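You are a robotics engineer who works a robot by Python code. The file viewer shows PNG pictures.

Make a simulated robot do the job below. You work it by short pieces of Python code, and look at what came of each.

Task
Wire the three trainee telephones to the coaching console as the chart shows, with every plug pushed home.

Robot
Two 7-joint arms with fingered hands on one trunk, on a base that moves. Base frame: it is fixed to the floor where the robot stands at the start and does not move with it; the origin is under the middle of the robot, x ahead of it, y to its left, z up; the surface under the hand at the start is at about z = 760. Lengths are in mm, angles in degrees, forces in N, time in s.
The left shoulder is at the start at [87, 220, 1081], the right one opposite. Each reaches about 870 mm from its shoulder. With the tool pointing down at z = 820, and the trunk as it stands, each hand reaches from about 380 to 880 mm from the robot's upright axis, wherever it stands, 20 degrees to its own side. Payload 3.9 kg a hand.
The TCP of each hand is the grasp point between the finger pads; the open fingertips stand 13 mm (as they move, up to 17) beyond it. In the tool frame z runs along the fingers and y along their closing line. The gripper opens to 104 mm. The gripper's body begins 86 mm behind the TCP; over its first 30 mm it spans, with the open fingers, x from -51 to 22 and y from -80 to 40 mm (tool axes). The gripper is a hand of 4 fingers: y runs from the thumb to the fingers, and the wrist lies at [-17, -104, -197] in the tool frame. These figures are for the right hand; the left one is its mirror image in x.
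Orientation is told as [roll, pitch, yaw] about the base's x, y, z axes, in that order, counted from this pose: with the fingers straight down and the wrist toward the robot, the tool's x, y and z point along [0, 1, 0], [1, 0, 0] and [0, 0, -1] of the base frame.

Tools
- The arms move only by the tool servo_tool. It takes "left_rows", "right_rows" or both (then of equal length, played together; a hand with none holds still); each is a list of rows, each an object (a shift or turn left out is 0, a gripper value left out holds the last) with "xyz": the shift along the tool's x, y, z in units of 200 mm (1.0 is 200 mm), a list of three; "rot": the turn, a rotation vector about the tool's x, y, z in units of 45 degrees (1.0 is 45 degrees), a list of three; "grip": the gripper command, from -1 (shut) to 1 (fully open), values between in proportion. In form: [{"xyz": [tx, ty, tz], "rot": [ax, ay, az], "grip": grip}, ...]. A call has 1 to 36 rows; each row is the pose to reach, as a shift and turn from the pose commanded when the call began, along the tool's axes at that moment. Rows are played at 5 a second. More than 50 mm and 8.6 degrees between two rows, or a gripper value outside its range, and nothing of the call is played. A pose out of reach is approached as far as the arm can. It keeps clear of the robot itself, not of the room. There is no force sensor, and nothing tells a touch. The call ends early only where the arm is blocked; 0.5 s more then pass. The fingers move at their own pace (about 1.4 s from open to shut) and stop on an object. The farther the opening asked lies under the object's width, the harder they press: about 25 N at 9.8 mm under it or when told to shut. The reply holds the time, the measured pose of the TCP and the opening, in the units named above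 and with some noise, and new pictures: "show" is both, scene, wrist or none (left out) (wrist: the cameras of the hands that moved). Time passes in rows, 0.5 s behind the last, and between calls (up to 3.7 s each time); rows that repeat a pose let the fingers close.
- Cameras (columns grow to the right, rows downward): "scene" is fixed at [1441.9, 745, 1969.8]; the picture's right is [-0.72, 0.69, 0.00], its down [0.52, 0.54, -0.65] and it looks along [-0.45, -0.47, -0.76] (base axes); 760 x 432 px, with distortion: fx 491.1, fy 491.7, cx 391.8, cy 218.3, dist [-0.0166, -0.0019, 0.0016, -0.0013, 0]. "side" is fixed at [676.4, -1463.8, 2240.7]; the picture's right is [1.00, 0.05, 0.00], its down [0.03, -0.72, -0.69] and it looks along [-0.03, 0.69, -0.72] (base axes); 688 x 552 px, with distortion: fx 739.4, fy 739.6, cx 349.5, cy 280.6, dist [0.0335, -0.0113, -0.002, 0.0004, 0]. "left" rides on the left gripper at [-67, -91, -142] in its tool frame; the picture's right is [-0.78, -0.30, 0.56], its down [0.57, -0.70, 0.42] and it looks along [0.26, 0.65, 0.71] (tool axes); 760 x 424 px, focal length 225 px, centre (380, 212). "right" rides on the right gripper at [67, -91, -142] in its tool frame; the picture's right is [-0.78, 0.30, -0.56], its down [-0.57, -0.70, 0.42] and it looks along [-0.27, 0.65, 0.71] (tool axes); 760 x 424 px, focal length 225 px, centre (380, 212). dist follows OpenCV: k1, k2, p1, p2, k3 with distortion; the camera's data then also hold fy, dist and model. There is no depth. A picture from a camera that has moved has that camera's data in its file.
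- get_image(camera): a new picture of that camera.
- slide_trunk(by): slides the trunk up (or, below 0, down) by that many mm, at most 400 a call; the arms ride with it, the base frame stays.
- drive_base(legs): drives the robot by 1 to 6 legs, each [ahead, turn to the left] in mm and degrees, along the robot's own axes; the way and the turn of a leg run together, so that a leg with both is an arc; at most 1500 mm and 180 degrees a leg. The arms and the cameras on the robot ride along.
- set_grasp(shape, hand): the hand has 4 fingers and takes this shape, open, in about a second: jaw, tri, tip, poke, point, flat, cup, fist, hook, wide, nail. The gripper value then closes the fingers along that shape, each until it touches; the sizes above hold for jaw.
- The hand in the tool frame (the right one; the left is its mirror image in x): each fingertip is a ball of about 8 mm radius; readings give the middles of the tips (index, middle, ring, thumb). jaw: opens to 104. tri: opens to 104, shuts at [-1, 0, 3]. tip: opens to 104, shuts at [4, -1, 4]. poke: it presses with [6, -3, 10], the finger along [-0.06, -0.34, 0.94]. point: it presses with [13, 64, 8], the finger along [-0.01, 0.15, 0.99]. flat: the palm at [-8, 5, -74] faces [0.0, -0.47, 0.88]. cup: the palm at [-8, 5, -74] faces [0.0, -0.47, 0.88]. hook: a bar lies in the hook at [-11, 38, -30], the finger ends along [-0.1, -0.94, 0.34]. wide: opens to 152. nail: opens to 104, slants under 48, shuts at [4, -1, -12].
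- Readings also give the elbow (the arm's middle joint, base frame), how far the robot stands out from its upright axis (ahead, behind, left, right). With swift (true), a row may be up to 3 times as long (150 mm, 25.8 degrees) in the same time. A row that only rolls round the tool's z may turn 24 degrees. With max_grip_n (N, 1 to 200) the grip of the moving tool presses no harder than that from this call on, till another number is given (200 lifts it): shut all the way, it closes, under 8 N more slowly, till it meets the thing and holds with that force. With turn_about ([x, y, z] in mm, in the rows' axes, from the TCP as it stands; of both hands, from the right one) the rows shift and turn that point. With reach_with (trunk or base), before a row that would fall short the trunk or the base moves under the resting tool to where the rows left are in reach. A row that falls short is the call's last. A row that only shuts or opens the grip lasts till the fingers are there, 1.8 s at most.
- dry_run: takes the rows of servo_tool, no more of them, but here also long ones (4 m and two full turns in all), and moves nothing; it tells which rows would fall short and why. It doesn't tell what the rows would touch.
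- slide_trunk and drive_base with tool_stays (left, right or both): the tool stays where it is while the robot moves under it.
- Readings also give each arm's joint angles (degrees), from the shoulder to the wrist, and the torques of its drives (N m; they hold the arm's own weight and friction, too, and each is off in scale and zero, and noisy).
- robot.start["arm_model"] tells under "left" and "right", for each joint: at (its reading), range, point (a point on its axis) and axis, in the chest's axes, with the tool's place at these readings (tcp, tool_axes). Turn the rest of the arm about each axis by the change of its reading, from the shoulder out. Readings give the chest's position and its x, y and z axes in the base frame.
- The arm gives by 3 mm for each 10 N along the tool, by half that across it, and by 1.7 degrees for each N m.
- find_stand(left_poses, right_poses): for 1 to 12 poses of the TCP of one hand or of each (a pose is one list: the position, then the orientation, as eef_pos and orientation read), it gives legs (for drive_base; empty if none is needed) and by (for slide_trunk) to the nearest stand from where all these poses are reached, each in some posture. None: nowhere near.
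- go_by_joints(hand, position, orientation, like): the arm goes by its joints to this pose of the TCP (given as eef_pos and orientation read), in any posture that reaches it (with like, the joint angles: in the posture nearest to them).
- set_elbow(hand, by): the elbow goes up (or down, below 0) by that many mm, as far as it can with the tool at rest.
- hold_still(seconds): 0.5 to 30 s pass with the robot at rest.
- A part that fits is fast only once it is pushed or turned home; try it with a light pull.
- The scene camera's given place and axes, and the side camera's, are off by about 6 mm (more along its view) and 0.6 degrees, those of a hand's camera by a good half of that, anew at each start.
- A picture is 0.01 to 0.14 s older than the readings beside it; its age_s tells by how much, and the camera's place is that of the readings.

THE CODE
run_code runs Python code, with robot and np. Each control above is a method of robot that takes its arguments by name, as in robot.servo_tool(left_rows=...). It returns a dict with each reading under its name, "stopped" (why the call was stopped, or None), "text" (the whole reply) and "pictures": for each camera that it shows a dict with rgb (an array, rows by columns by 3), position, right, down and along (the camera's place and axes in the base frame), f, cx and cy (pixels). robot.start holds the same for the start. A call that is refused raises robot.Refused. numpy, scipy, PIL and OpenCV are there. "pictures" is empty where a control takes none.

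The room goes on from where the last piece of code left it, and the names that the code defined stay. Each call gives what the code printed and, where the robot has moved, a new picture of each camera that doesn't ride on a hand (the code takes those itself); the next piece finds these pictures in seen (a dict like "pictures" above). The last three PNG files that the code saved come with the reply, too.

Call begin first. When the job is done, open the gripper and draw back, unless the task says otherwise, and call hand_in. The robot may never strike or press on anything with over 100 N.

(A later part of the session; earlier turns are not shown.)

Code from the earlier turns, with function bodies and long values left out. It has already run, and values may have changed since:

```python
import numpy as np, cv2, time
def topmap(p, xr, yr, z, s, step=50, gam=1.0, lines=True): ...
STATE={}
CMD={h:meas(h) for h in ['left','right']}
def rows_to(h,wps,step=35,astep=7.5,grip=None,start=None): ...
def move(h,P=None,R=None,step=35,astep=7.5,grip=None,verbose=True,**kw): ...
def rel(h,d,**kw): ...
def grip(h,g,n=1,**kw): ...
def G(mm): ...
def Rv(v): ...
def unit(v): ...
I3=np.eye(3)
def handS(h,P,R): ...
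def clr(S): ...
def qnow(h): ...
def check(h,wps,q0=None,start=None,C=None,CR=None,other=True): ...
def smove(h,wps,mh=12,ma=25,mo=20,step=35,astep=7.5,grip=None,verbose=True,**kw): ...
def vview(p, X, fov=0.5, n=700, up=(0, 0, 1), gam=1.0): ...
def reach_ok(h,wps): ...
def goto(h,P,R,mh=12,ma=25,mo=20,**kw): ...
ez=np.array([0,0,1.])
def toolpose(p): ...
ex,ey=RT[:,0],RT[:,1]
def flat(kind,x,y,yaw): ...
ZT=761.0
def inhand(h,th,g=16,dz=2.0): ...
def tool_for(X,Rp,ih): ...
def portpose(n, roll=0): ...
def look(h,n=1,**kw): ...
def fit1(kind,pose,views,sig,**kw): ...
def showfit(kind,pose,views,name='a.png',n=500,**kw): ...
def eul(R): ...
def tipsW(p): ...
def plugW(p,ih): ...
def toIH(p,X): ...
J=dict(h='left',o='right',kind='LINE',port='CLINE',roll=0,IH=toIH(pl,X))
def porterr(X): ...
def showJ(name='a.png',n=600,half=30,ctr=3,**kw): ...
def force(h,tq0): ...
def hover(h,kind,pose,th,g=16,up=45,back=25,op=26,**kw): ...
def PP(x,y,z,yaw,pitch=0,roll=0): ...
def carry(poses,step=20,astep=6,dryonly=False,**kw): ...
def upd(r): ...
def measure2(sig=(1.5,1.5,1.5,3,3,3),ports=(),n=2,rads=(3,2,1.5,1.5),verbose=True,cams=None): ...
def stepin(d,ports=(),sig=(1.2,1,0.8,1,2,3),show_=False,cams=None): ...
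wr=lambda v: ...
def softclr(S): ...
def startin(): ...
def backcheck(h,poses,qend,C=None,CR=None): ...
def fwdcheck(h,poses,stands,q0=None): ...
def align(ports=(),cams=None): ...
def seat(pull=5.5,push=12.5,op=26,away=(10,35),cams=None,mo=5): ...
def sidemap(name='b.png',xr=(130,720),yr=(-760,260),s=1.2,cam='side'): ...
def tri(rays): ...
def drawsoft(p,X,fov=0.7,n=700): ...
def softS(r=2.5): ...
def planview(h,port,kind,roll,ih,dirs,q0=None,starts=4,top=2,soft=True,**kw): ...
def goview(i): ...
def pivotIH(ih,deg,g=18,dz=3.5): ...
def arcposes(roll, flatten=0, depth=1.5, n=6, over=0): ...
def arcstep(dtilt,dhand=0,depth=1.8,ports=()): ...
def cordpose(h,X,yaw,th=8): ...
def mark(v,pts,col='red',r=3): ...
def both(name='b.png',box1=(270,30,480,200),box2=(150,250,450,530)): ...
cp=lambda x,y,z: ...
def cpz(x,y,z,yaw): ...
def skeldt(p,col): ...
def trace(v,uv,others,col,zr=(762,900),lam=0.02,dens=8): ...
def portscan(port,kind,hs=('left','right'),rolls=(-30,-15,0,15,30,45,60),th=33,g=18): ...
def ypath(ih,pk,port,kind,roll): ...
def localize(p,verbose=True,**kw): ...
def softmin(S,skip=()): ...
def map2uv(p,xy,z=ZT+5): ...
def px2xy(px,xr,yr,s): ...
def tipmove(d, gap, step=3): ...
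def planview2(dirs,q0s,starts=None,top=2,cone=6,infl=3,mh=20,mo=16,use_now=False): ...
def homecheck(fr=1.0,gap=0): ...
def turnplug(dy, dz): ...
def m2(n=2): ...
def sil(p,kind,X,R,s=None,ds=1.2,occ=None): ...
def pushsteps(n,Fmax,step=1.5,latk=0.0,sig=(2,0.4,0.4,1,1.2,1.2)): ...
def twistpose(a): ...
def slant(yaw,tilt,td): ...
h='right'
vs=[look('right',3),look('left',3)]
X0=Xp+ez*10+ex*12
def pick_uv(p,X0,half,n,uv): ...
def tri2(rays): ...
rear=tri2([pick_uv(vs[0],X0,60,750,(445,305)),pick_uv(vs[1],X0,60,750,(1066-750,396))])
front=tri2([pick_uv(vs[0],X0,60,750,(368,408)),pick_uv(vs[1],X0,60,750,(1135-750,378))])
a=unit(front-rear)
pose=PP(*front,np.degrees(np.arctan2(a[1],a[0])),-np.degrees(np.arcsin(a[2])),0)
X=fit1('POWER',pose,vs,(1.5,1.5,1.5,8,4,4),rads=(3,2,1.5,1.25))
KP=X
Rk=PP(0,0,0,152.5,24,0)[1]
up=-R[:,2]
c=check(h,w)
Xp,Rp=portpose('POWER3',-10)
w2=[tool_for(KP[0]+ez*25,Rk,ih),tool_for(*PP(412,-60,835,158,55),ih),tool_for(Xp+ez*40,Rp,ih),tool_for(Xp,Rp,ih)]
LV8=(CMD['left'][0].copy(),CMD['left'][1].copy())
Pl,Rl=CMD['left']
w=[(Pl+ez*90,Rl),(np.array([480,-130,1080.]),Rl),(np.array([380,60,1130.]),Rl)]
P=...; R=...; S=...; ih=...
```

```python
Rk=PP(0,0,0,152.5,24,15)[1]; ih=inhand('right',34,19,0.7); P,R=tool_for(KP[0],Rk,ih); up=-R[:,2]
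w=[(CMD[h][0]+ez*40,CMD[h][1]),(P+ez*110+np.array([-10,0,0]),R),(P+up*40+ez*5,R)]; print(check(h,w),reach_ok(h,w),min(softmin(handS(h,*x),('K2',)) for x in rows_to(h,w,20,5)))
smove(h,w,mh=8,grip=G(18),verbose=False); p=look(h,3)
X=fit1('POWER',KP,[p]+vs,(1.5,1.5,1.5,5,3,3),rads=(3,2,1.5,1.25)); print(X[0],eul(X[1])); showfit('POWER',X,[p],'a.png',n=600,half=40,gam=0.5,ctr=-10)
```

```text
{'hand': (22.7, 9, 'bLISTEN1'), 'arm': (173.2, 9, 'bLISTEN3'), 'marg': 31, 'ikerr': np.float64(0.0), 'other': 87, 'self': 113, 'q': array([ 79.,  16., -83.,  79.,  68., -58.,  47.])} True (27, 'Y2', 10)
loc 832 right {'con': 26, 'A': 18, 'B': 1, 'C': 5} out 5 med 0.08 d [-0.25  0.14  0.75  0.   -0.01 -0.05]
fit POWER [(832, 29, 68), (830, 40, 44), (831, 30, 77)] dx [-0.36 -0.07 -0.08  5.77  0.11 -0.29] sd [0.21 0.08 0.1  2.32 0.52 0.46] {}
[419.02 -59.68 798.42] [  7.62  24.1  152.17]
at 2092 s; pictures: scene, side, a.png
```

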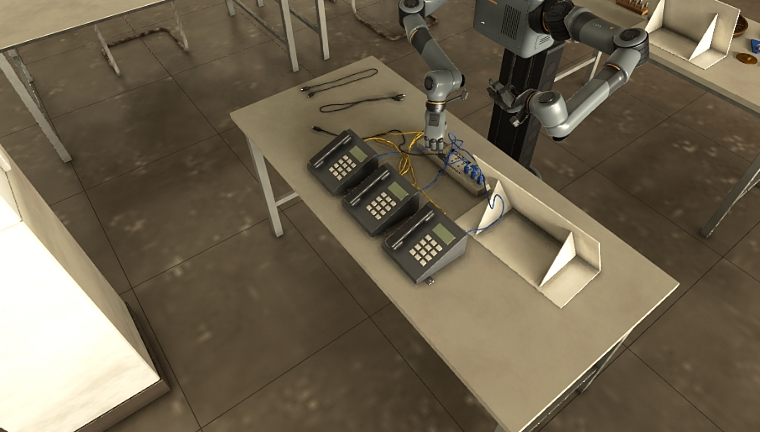

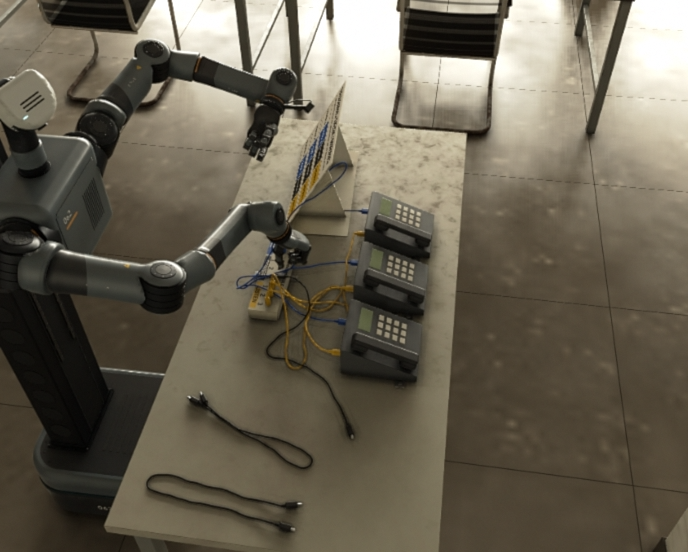

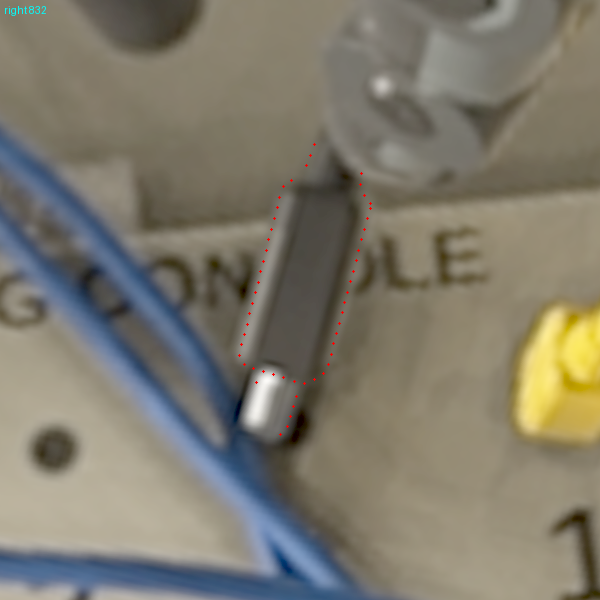

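```python
P,R=tool_for(X[0],PP(0,0,0,152.3,24,15)[1],ih)
move(h,P+up*12,R,step=6,verbose=False); p=look(h,verbose=False); off=toolpose(p)[0]-CMD[h][0]; startin()
move(h,P-off,R,step=2.5,verbose=False); print(off,force(h,J['tq0']).round(1)); pa=look(h,2,verbose=False)
grip(h,-1,3,max_grip_n=14); upd(robot.hold_still(seconds=1.0)); print(STATE['right_finger_gap'],STATE['right_fingertips'])
move(h,CMD[h][0]+ez*20+ey*3,R,step=4,verbose=False); upd(robot.hold_still(seconds=2)); pb=look(h,2,verbose=False)
J['IH']=ih; X=fit1('POWER',plugW(pb,ih),[pb],(2,1.2,1.0,3,3,6),rads=(4,3,2,1.5,1.5)); J['IH']=toIH(pb,X); J['X']=X; J['vs']=[pb]
print(STATE['right_finger_gap'],[(X[1].T@(t-X[0])).round(1) for t in tipsW(pb)],eul(X[1])); showfit('POWER',X,[pb],'a.png',n=600,half=35,gam=0.5,ctr=-5)
```

```text
[-0.61  0.52  0.09] [ 0.4  1.1 -1.3]
11.2 [[8.3, 9.2, 3.0], [-11.5, -2.6, -56.3], [-30.1, -5.2, -63.8], [-0.6, -11.6, 2.1]]
fit POWER [(835, 36, 55)] dx [-1.41 -1.42  0.58  2.73 -1.37  2.11] sd [0.22 0.4  0.9  2.71 2.47 1.19] {}
11.2 [array([-17.9,  -9.9,   2.1]), array([-16.8,  13.3,   1. ])] [ 18.53  22.22 154.2 ]
at 2103 s; pictures: scene, side, a.png
```

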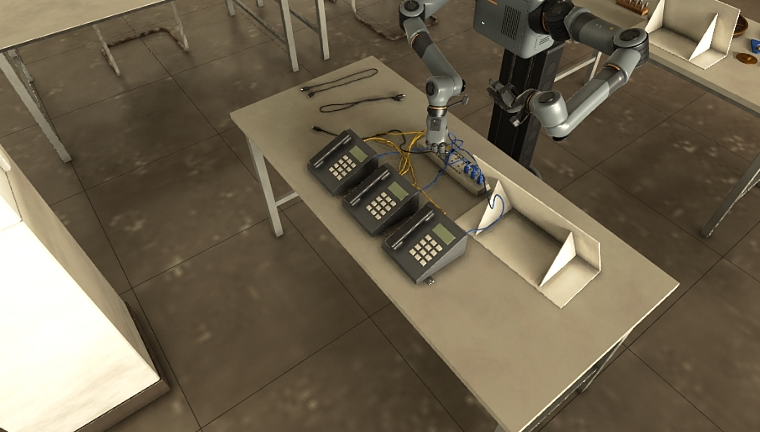

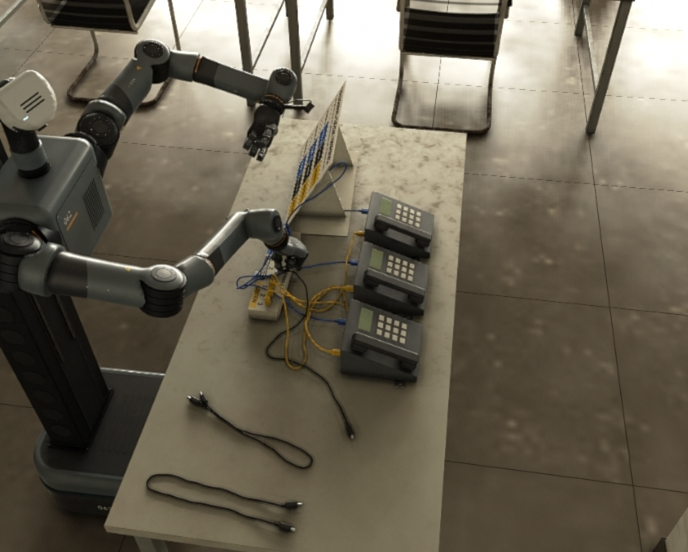

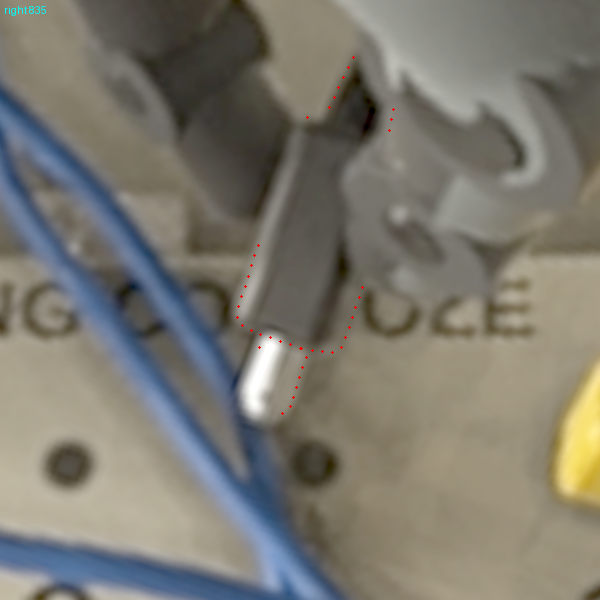

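```python
J.update(port='POWER3',roll=-10); Xp,Rp=portpose('POWER3',-10)
path=[PP(418,-55,845,155,28,8),PP(413,-57,852,160,58,3),(Xp+ez*46,Rp)]; carry(path,dryonly=True); carry(path,step=8,astep=4,mh=4,verbose=False)
P8,R8=LV8; w=[(np.array([480,-130,1080.]),R8),(P8+ez*90,R8),(P8,R8)]; print(check('left',w)); smove('left',w,mh=14,ma=22,verbose=False)
measure2(sig=(1.5,1.5,1.5,4,8,5),rads=(4,3,2,1.5,1.25),n=3); showJ(half=36,ctr=0)
```

```text
{'hand': (9.6, 10, 'bLISTEN1'), 'arm': (142.2, 9, 'table'), 'marg': 40, 'ikerr': np.float64(0.0), 'other': 128, 'self': 150, 'q': array([  72.,   19., -107.,   97.,  -23.,  -69.,   68.])} True
{'hand': (71.2, 36, 'hsB'), 'arm': (73.4, 8, 'chart'), 'marg': 21, 'ikerr': np.float64(0.0), 'other': 84, 'self': 224, 'q': array([ 65.,  39., -86.,  43., -13.,  80., -85.])}
loc 836 right {'con': 8, 'A': 12, 'B': 4} out 1 med 0.13 d [ 0.26 -0.5   0.03  0.06 -0.03  0.01]
loc 837 left {'con': 6, 'tC': 1, 'kC': 6} out 5 med 0.32 d [ 0.34 -0.43 -0.27  0.08 -0.    0.07]
fit POWER [(836, 8, 29), (837, 60, 86)] dx [ 0.71 -0.1   0.58  3.09  0.32 -0.56] sd [0.2  0.14 0.47 1.42 2.02 0.7 ] {}
   TIP (in, y, z) [-35.34   0.     0.52] ANG [ 3.02  0.18 -0.36] thumb [-0.1, -10.6, 2.1]
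at 2111 s; pictures: scene, side, a.png
```

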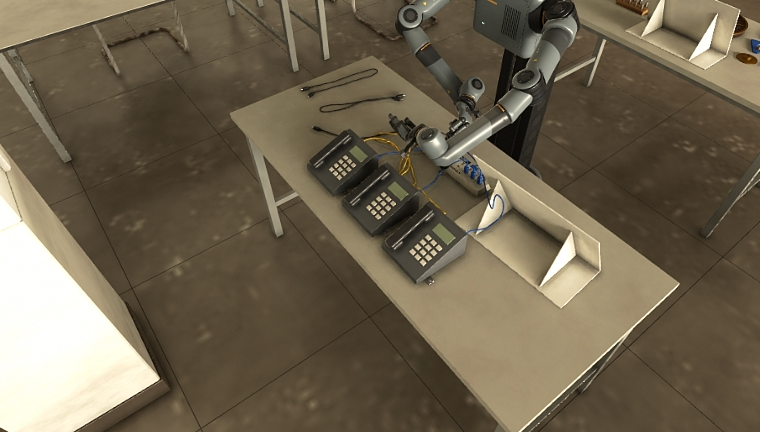

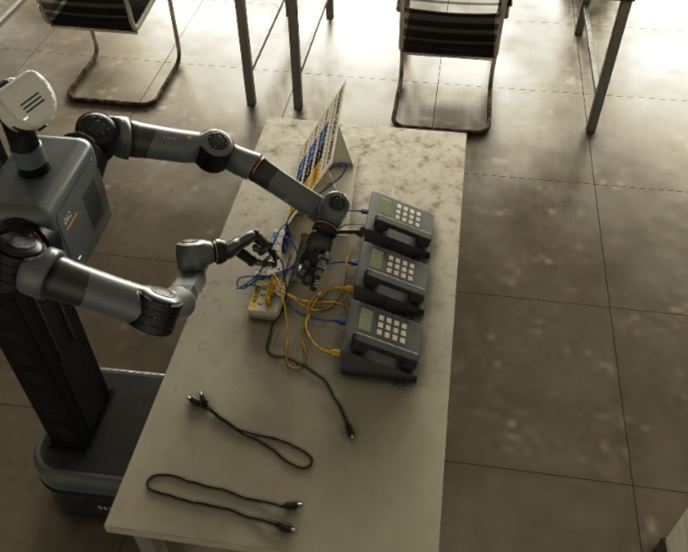

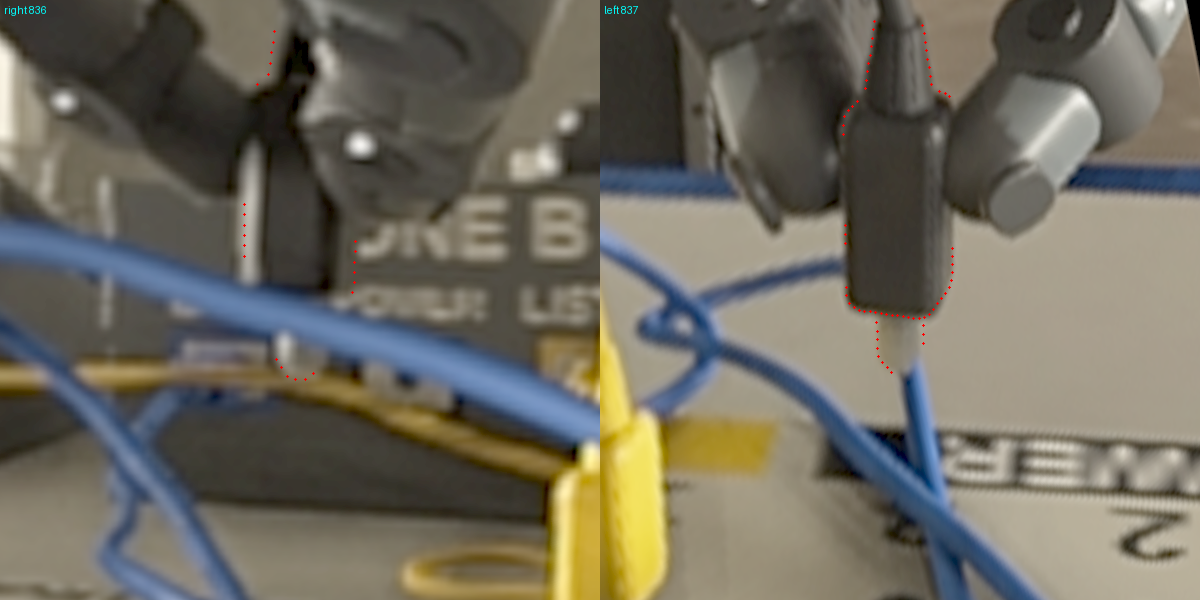

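```python
tipmove(-ey*1,14); m2(); tipmove(-ey*1,4); m2(); startin(); tipmove(-ey*0.5,1.3,step=1.5); m2()
Pc0=CMD[h][0].copy()
move(h,Pc0+ey*19-ex*14,CMD[h][1],step=2,verbose=False); upd(robot.hold_still(seconds=1.0)); move(h,Pc0,CMD[h][1],step=2,verbose=False); m2(3); showJ(half=30,ctr=-3)
```

```text
clr (8.2, 9, 'bLISTEN1') 88
   TIP (in, y, z) [-14.47   3.89  -0.8 ] ANG [2.63 1.33 4.57] thumb [-2.6, -11.2, 2.2]
   clr (8.0, 9, 'pLISTEN1') 94
   TIP (in, y, z) [-4.73  2.68 -1.54] ANG [3.58 2.69 7.53] thumb [-2.5, -10.8, 2.6]
   clr (9.5, 9, 'pLISTEN1') 97
   TIP (in, y, z) [-2.68  0.1  -1.91] ANG [3.34 3.11 7.43] thumb [-2.5, -10.8, 2.6]
   TIP (in, y, z) [-2.3  -0.35 -1.78] ANG [3.04 1.61 8.41] thumb [-3.2, -9.7, 2.6]
at 2124 s; pictures: scene, side, a.png
```

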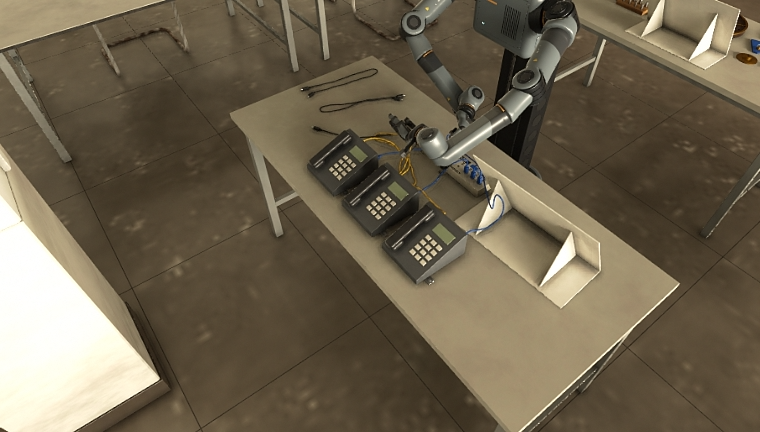

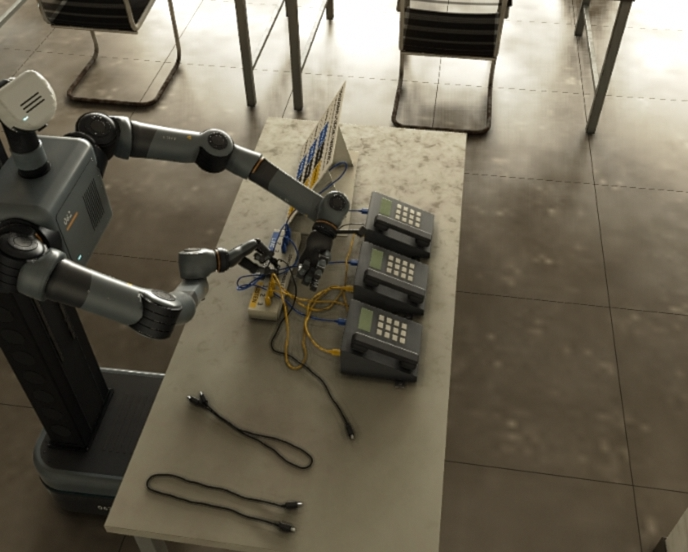

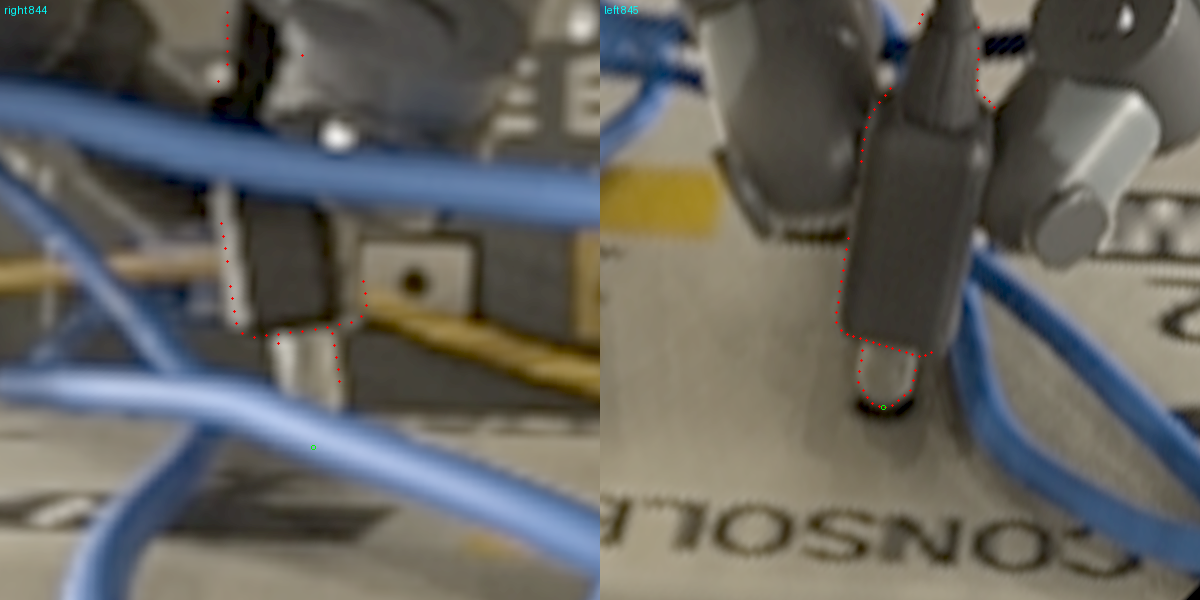

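```python
turnplug(-1,-8); m2(3); tipmove(0*ey,1.2,step=1.5); m2(3); startin()
for k in range(9):
    tip,ang=porterr(J['X']); lat=np.clip(-tip[1:]*0.6,-0.6,0.6) if tip[0]<1 else np.clip(np.radians([ang[2],-ang[1]])*20*0.3,-0.4,0.4)
    stepin([1.5,*lat],sig=(2,0.6,0.6,1,1.5,1.5))
    if J['F'][0]>6 or porterr(J['X'])[0][0]>5 or (J['F'][0]>3.5 and porterr(J['X'])[0][0]<1.2): break
showJ(half=30,ctr=-3)
```

```text
turn clr (6.2, 9, 'pLISTEN1') 92
   TIP (in, y, z) [-2.89 -0.25 -2.06] ANG [ 0.76  1.27 -0.01] thumb [-3.2, -9.7, 2.6]
   clr (7.4, 9, 'pLISTEN1') 96
   TIP (in, y, z) [-0.55 -0.13  1.14] ANG [-0.21  0.5   0.32] thumb [-3.2, -9.7, 2.6]
   TIP (in, y, z) [ 0.31 -0.26 -0.05] ANG [-0.43  0.91 -0.08] thumb [-3.2, -9.7, 2.6]
      adv 1.5 F [1.  0.6 0.3] gap 3.8
   TIP (in, y, z) [ 1.61 -0.03  0.75] ANG [-0.35  0.9  -0.07] thumb [-3.2, -9.7, 2.6]
      adv 3.0 F [2.7 1.2 0.4] gap 3.7
   TIP (in, y, z) [2.95 0.21 1.41] ANG [-0.56  1.09  0.65] thumb [-3.2, -9.7, 2.6]
      adv 4.5 F [4.1 0.4 0.1] gap 3.7
   TIP (in, y, z) [ 3.05 -0.04  0.8 ] ANG [-0.48  0.48  0.49] thumb [-3.9, -9.6, 2.0]
      adv 6.0 F [ 5.2  0.6 -0.3] gap 3.8
   TIP (in, y, z) [3.79 0.01 0.91] ANG [-0.59  0.54  1.95] thumb [-3.9, -9.6, 2.0]
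      adv 7.5 F [ 6.1  0.4 -0.3] gap 3.8
at 2134 s; pictures: scene, side, a.png
```

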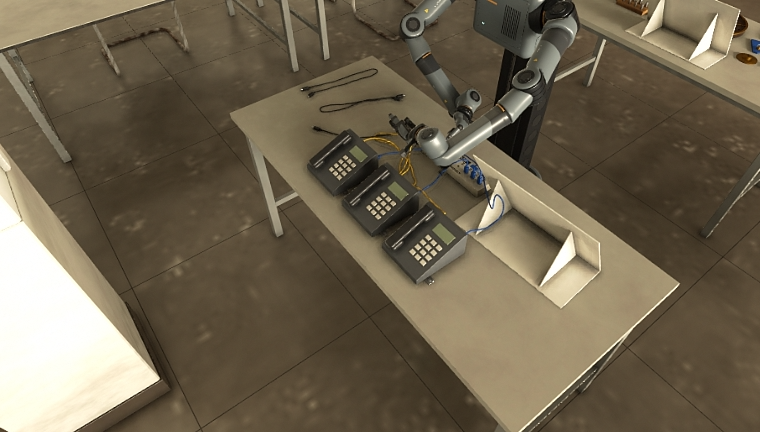

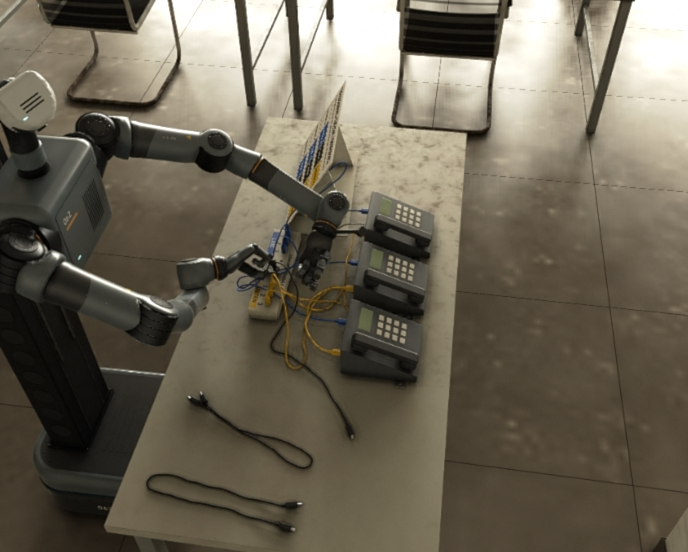

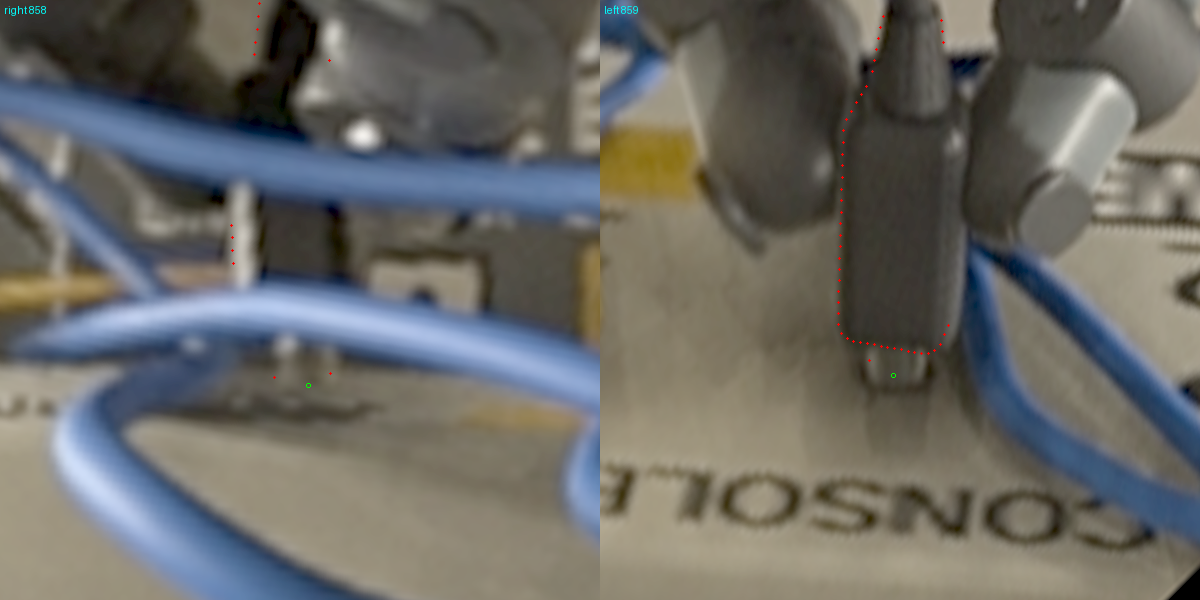

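```python
def pushhome(n=10,Fmax=15,stop=8.6,step=1.5,k=0.3):
    for i in range(n):
        tip,ang=porterr(J['X']); lat=np.clip(np.radians([ang[2],-ang[1]])*20*k,-0.4,0.4)
        stepin([step,*lat],sig=(2.5,0.5,0.5,1,1.5,1.5)); tip,ang=porterr(J['X'])
        if tip[0]>stop: return True
        if J['F'][0]>Fmax or np.linalg.norm(ang[1:])>8: return False
grip(h,-1,2,max_grip_n=18); print(pushhome(8,13.5)); showJ(half=30,ctr=-3)
```

```text
TIP (in, y, z) [ 4.65 -0.41  1.46] ANG [-0.96  0.73  2.11] thumb [-5.5, -8.0, 2.1]
      adv 9.0 F [ 5.7  2.8 -0.8] gap 3.1
   TIP (in, y, z) [5.14 0.4  2.08] ANG [-0.96  1.42  4.04] thumb [-5.5, -8.0, 2.1]
      adv 10.5 F [ 6.9  3.4 -0.6] gap 3.1
   TIP (in, y, z) [5.02 0.14 1.19] ANG [-1.06  1.56  4.03] thumb [-5.4, -6.8, 1.4]
      adv 12.0 F [ 8.9  2.7 -1. ] gap 3.4
   TIP (in, y, z) [5.25 0.21 1.19] ANG [-0.95  1.09  3.84] thumb [-5.4, -6.8, 1.4]
      adv 13.5 F [ 9.6  3.5 -1.3] gap 3.4
   TIP (in, y, z) [5.64 0.23 1.14] ANG [-1.01  1.05  3.84] thumb [-5.2, -7.1, 1.5]
      adv 15.0 F [10.8  3.5 -1.4] gap 3.4
   TIP (in, y, z) [6.14 0.46 2.  ] ANG [-1.12  0.99  3.27] thumb [-6.2, -6.3, 1.1]
      adv 16.5 F [11.5  4.2 -1.4] gap 3.1
   TIP (in, y, z) [9.11 0.21 1.35] ANG [-1.05  0.82  2.7 ] thumb [-6.2, -6.3, 1.1]
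      adv 18.0 F [ 9.3  4.1 -1.4] gap 3.1
True
at 2143 s; pictures: scene, side, a.png
```

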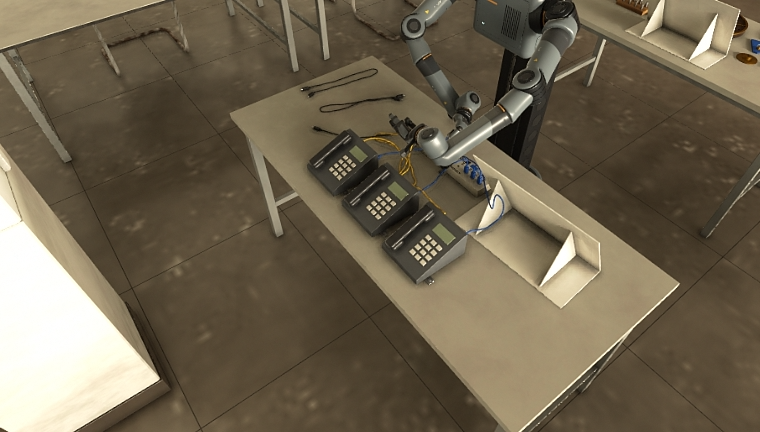

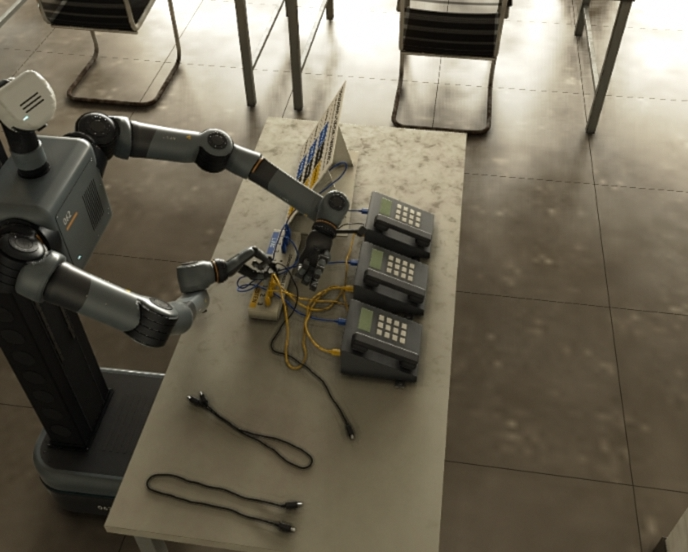

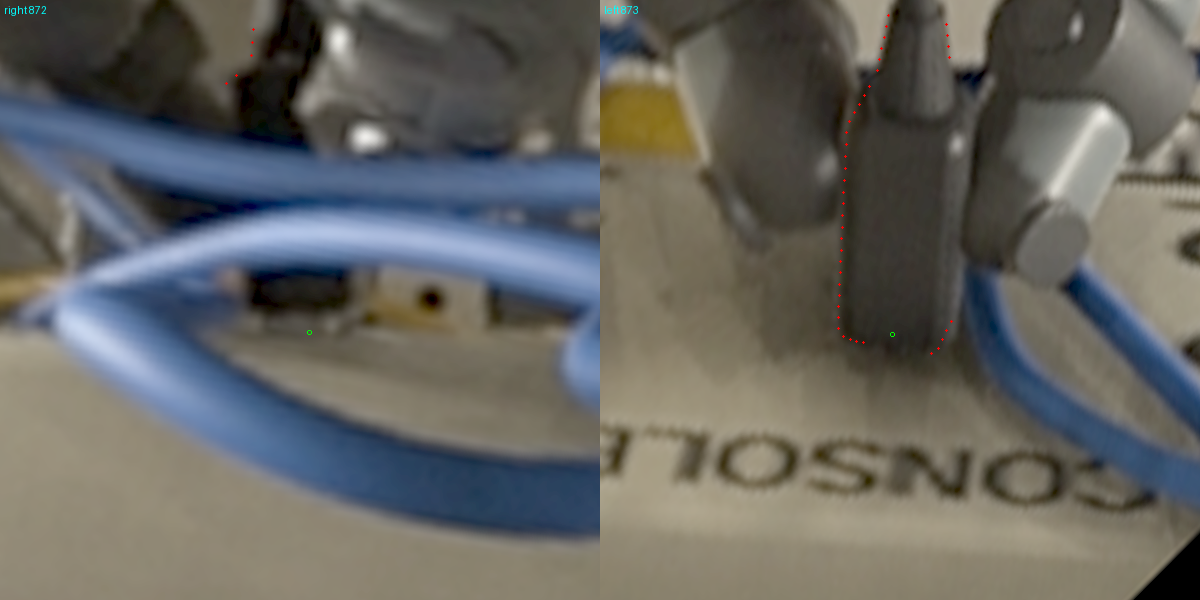

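```python
seat(push=14,pull=5,op=18,away=(28,28))
```

```text
forces [np.float64(14.3), np.float64(-5.9), np.float64(14.2)]
away (14.0, 8, 'console') 108
fit POWER [(877, 16, 25), (878, 36, 47)] dx [-0.27  0.13 -0.03  5.67 -0.4  -1.98] sd [0.27 0.13 0.27 2.97 0.93 0.44] {}
SEATED gap -0.78 (array([ 8.62, -0.61,  0.08]), array([ 5.67, -0.4 , -1.98]))
at 2156 s; pictures: scene, side, a.png, b.png
```

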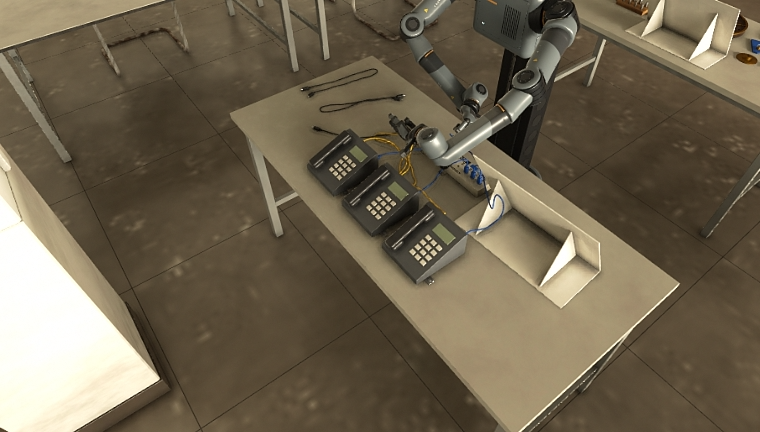

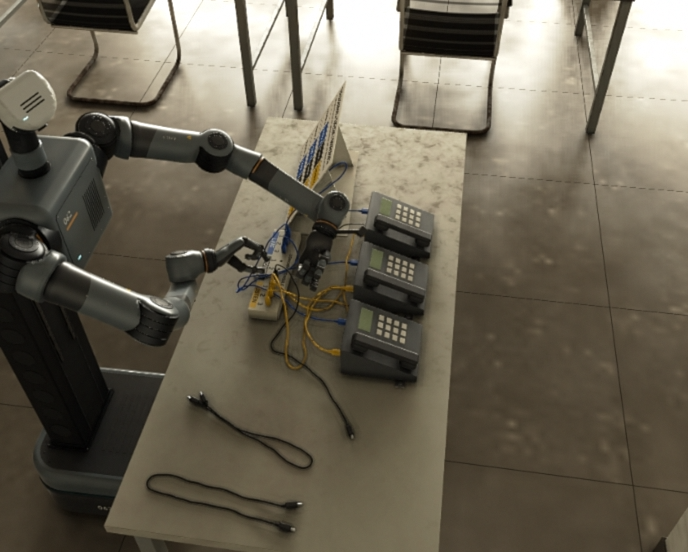

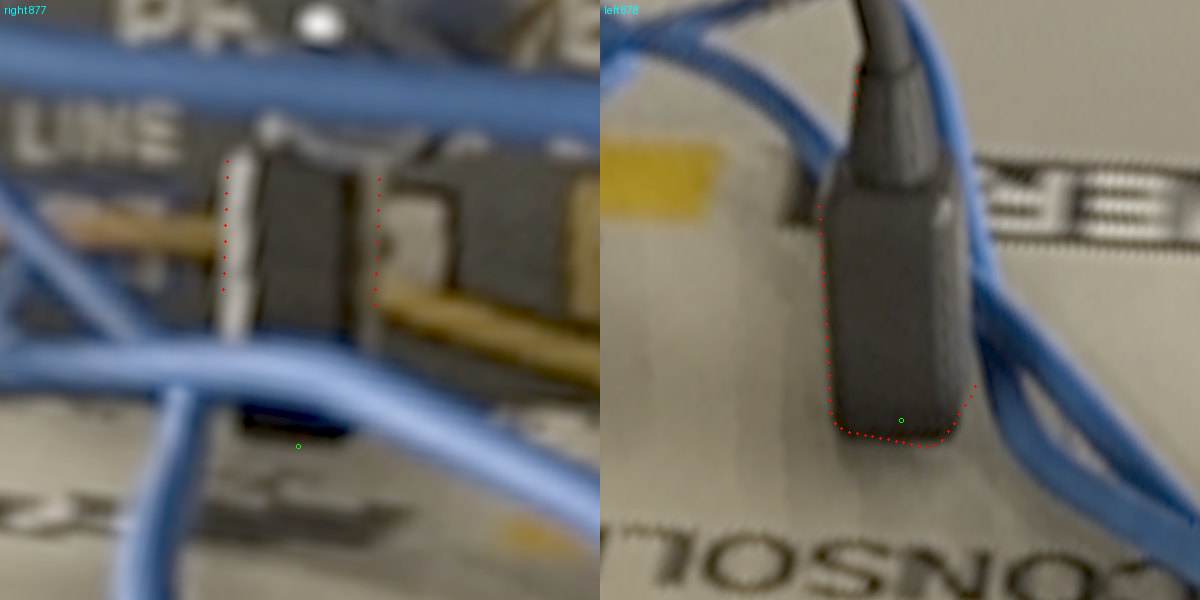

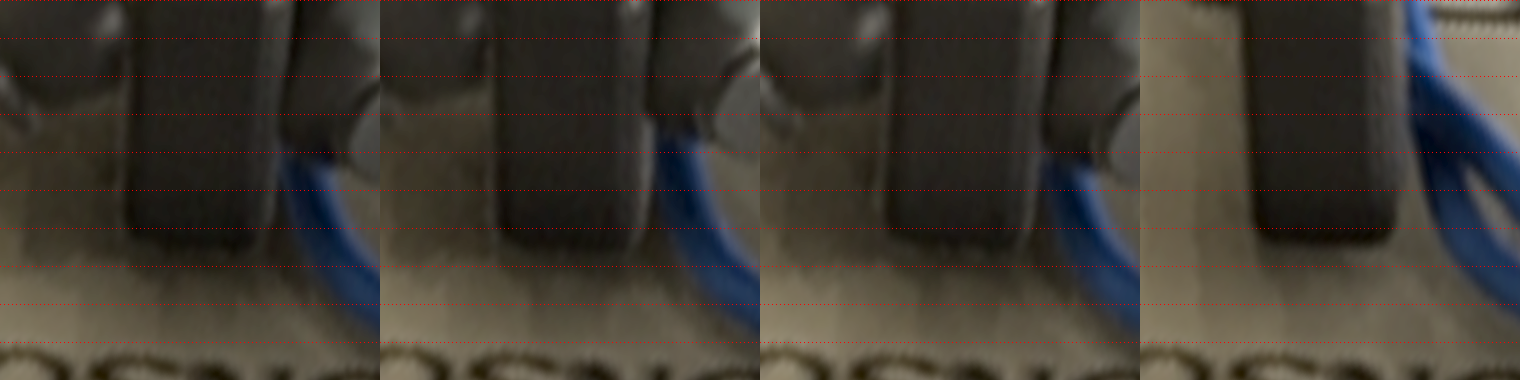

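```python
Pl,Rl=CMD['left']; smove('left',[(Pl+ez*90,Rl),(np.array([480,-130,1080.]),Rl),(np.array([380,130,1140.]),Rl)],mh=14,ma=22,verbose=False)
Pc,Rc=CMD['right']; smove('right',[(Pc+np.array([-20,0,50]),Rc),(Pc+np.array([0,-60,130]),Rc)],mh=5,verbose=False)
ih=inhand('right',33,19,3.3); P,R=tool_for(*PP(300,-460,860,135),ih); goto('right',P,R,verbose=False)
p=look('right',2); topmap(p,(200,460),(-600,-380),ZT+4,4,20,gam=0.6,lines=False).save('a.png'); print(qnow('right'))
```

```text
loc 879 right {'con': 1, 'C': 22} out 4 med 0.08 d [ 0.04 -0.35  0.15 -0.03 -0.07  0.02]
[  87.7   92.1 -112.6  114.4  139.5  -32.3  -16.5]
at 2165 s; pictures: scene, side, a.png
```

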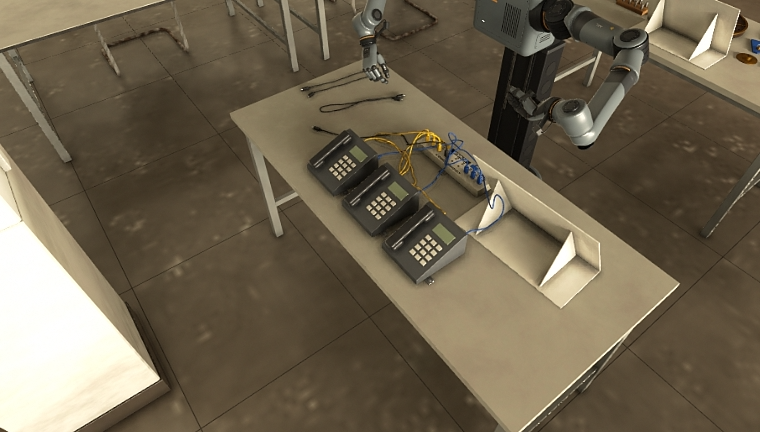

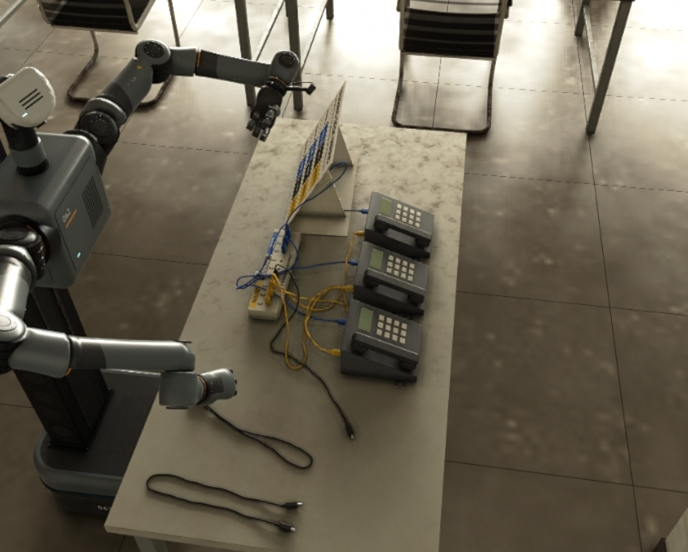

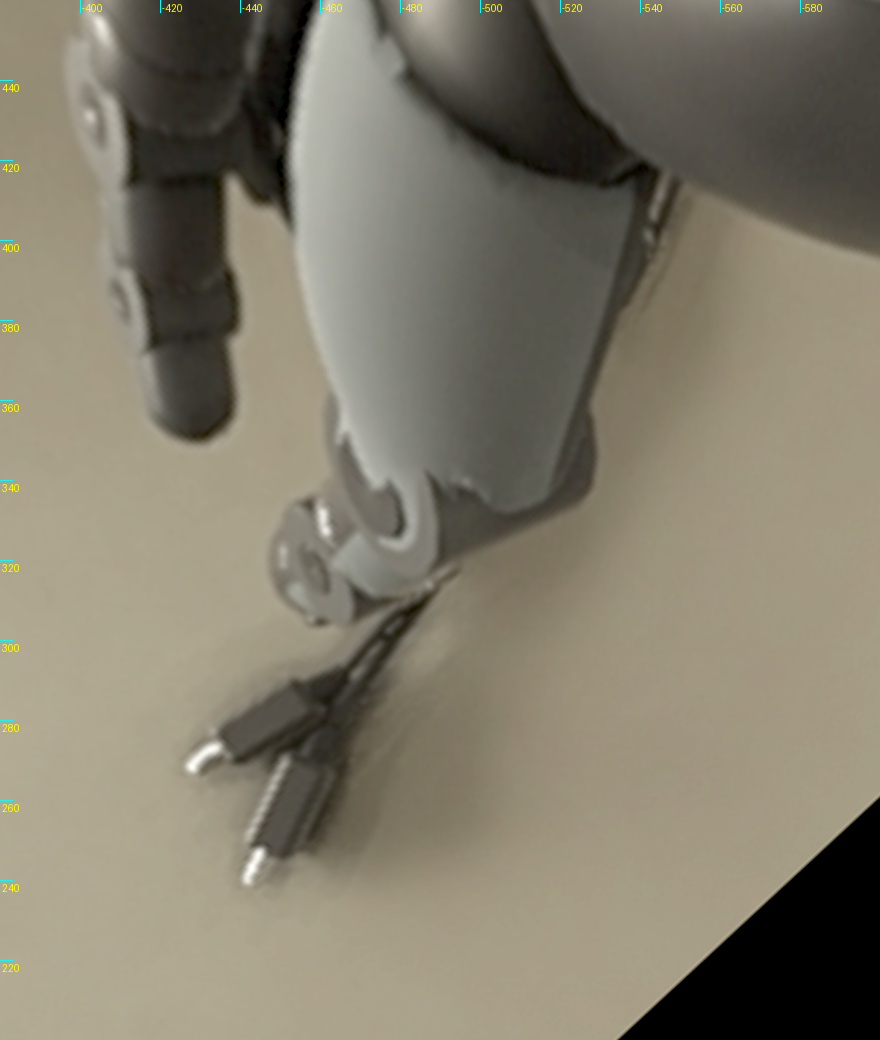

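```python
hover('right','POWER',flat('POWER',247,-449,158),25,9,op=17)
```

```text
loc 880 right {'B': 2, 'C': 23} out 2 med 0.11 d [-0.27  0.2   0.65 -0.03  0.01  0.03]
fit POWER [(880, 36, 73)] dx [ 0.07 -1.92  0.    0.07 -0.19 -1.94] sd [0.18 0.16 0.3  0.98 0.97 0.73] {}
plug [ 247.81 -446.82  766.34] [  0.08  -0.19 156.06] q [  81.9   86.6 -111.   114.4  136.3  -33.9  -37.1]
at 2167 s; pictures: scene, side, a.png
```

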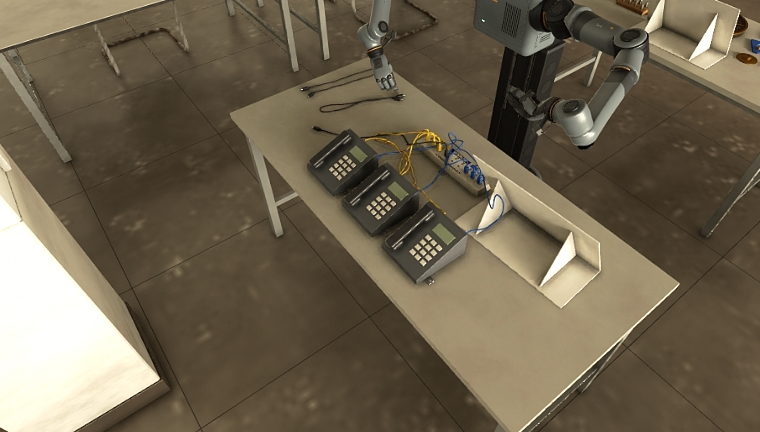

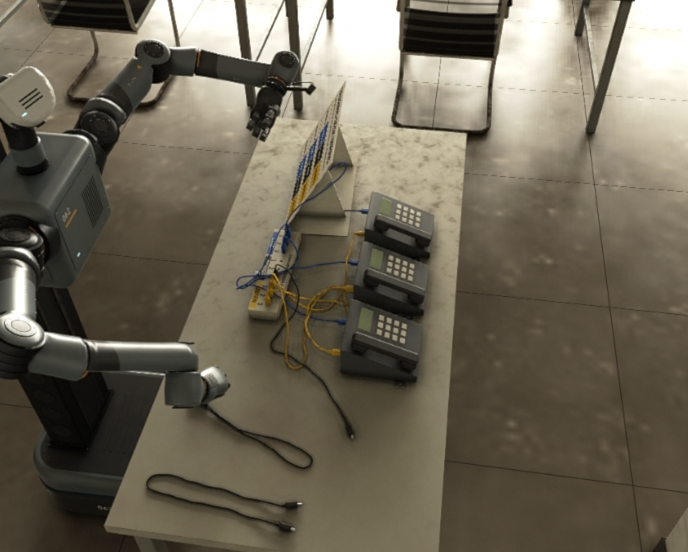

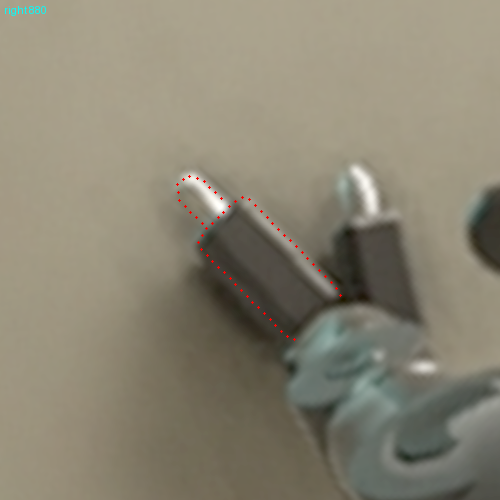

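```python
h='right'; Xk,Rk=J['pose']; ih=inhand(h,25,8,3.6); P,R=tool_for(Xk,Rv([0,0,156]),ih); P=P+Rk[:,1]*2.0
smove(h,[(P+ez*25,R),(P+ez*12,R)],mh=1,step=12,verbose=False); p=look(h,verbose=False); off=toolpose(p)[0]-CMD[h][0]; startin()
move(h,P-off,R,step=3,verbose=False); print(force(h,J['tq0']).round(1))
grip(h,-1,3,max_grip_n=9); upd(robot.hold_still(seconds=0.5)); print(STATE['right_finger_gap'],STATE['right_fingertips'])
rel(h,[0,0,1.5],step=2,verbose=False); move(h,CMD[h][0]+np.array([-14,-36,0]),Rv([0,0,10])@R,step=4,astep=2,verbose=False); rel(h,[0,0,-1],step=2,verbose=False)
grip(h,G(20),3); rel(h,[0,0,15],step=5,verbose=False)
P,R=tool_for(*PP(300,-470,830,125),inhand(h,33,19,3.3)); smove(h,[(P,R)],mh=3,verbose=False)
p=look(h,2); topmap(p,(190,380),(-560,-380),ZT+5,4.5,20,gam=0.6,lines=False).save('a.png')
```

```text
[ 0.9  0.8 -2.8]
9.6 [[8.7, 11.3, 4.1], [-11.0, -2.8, -54.5], [-30.0, -6.2, -61.6], [-0.5, -12.6, 3.3]]
loc 882 right {'con': 2, 'C': 20} out 4 med 0.14 d [-0.41 -0.32  0.66  0.02 -0.04 -0.02]
at 2181 s; pictures: scene, side, a.png
```

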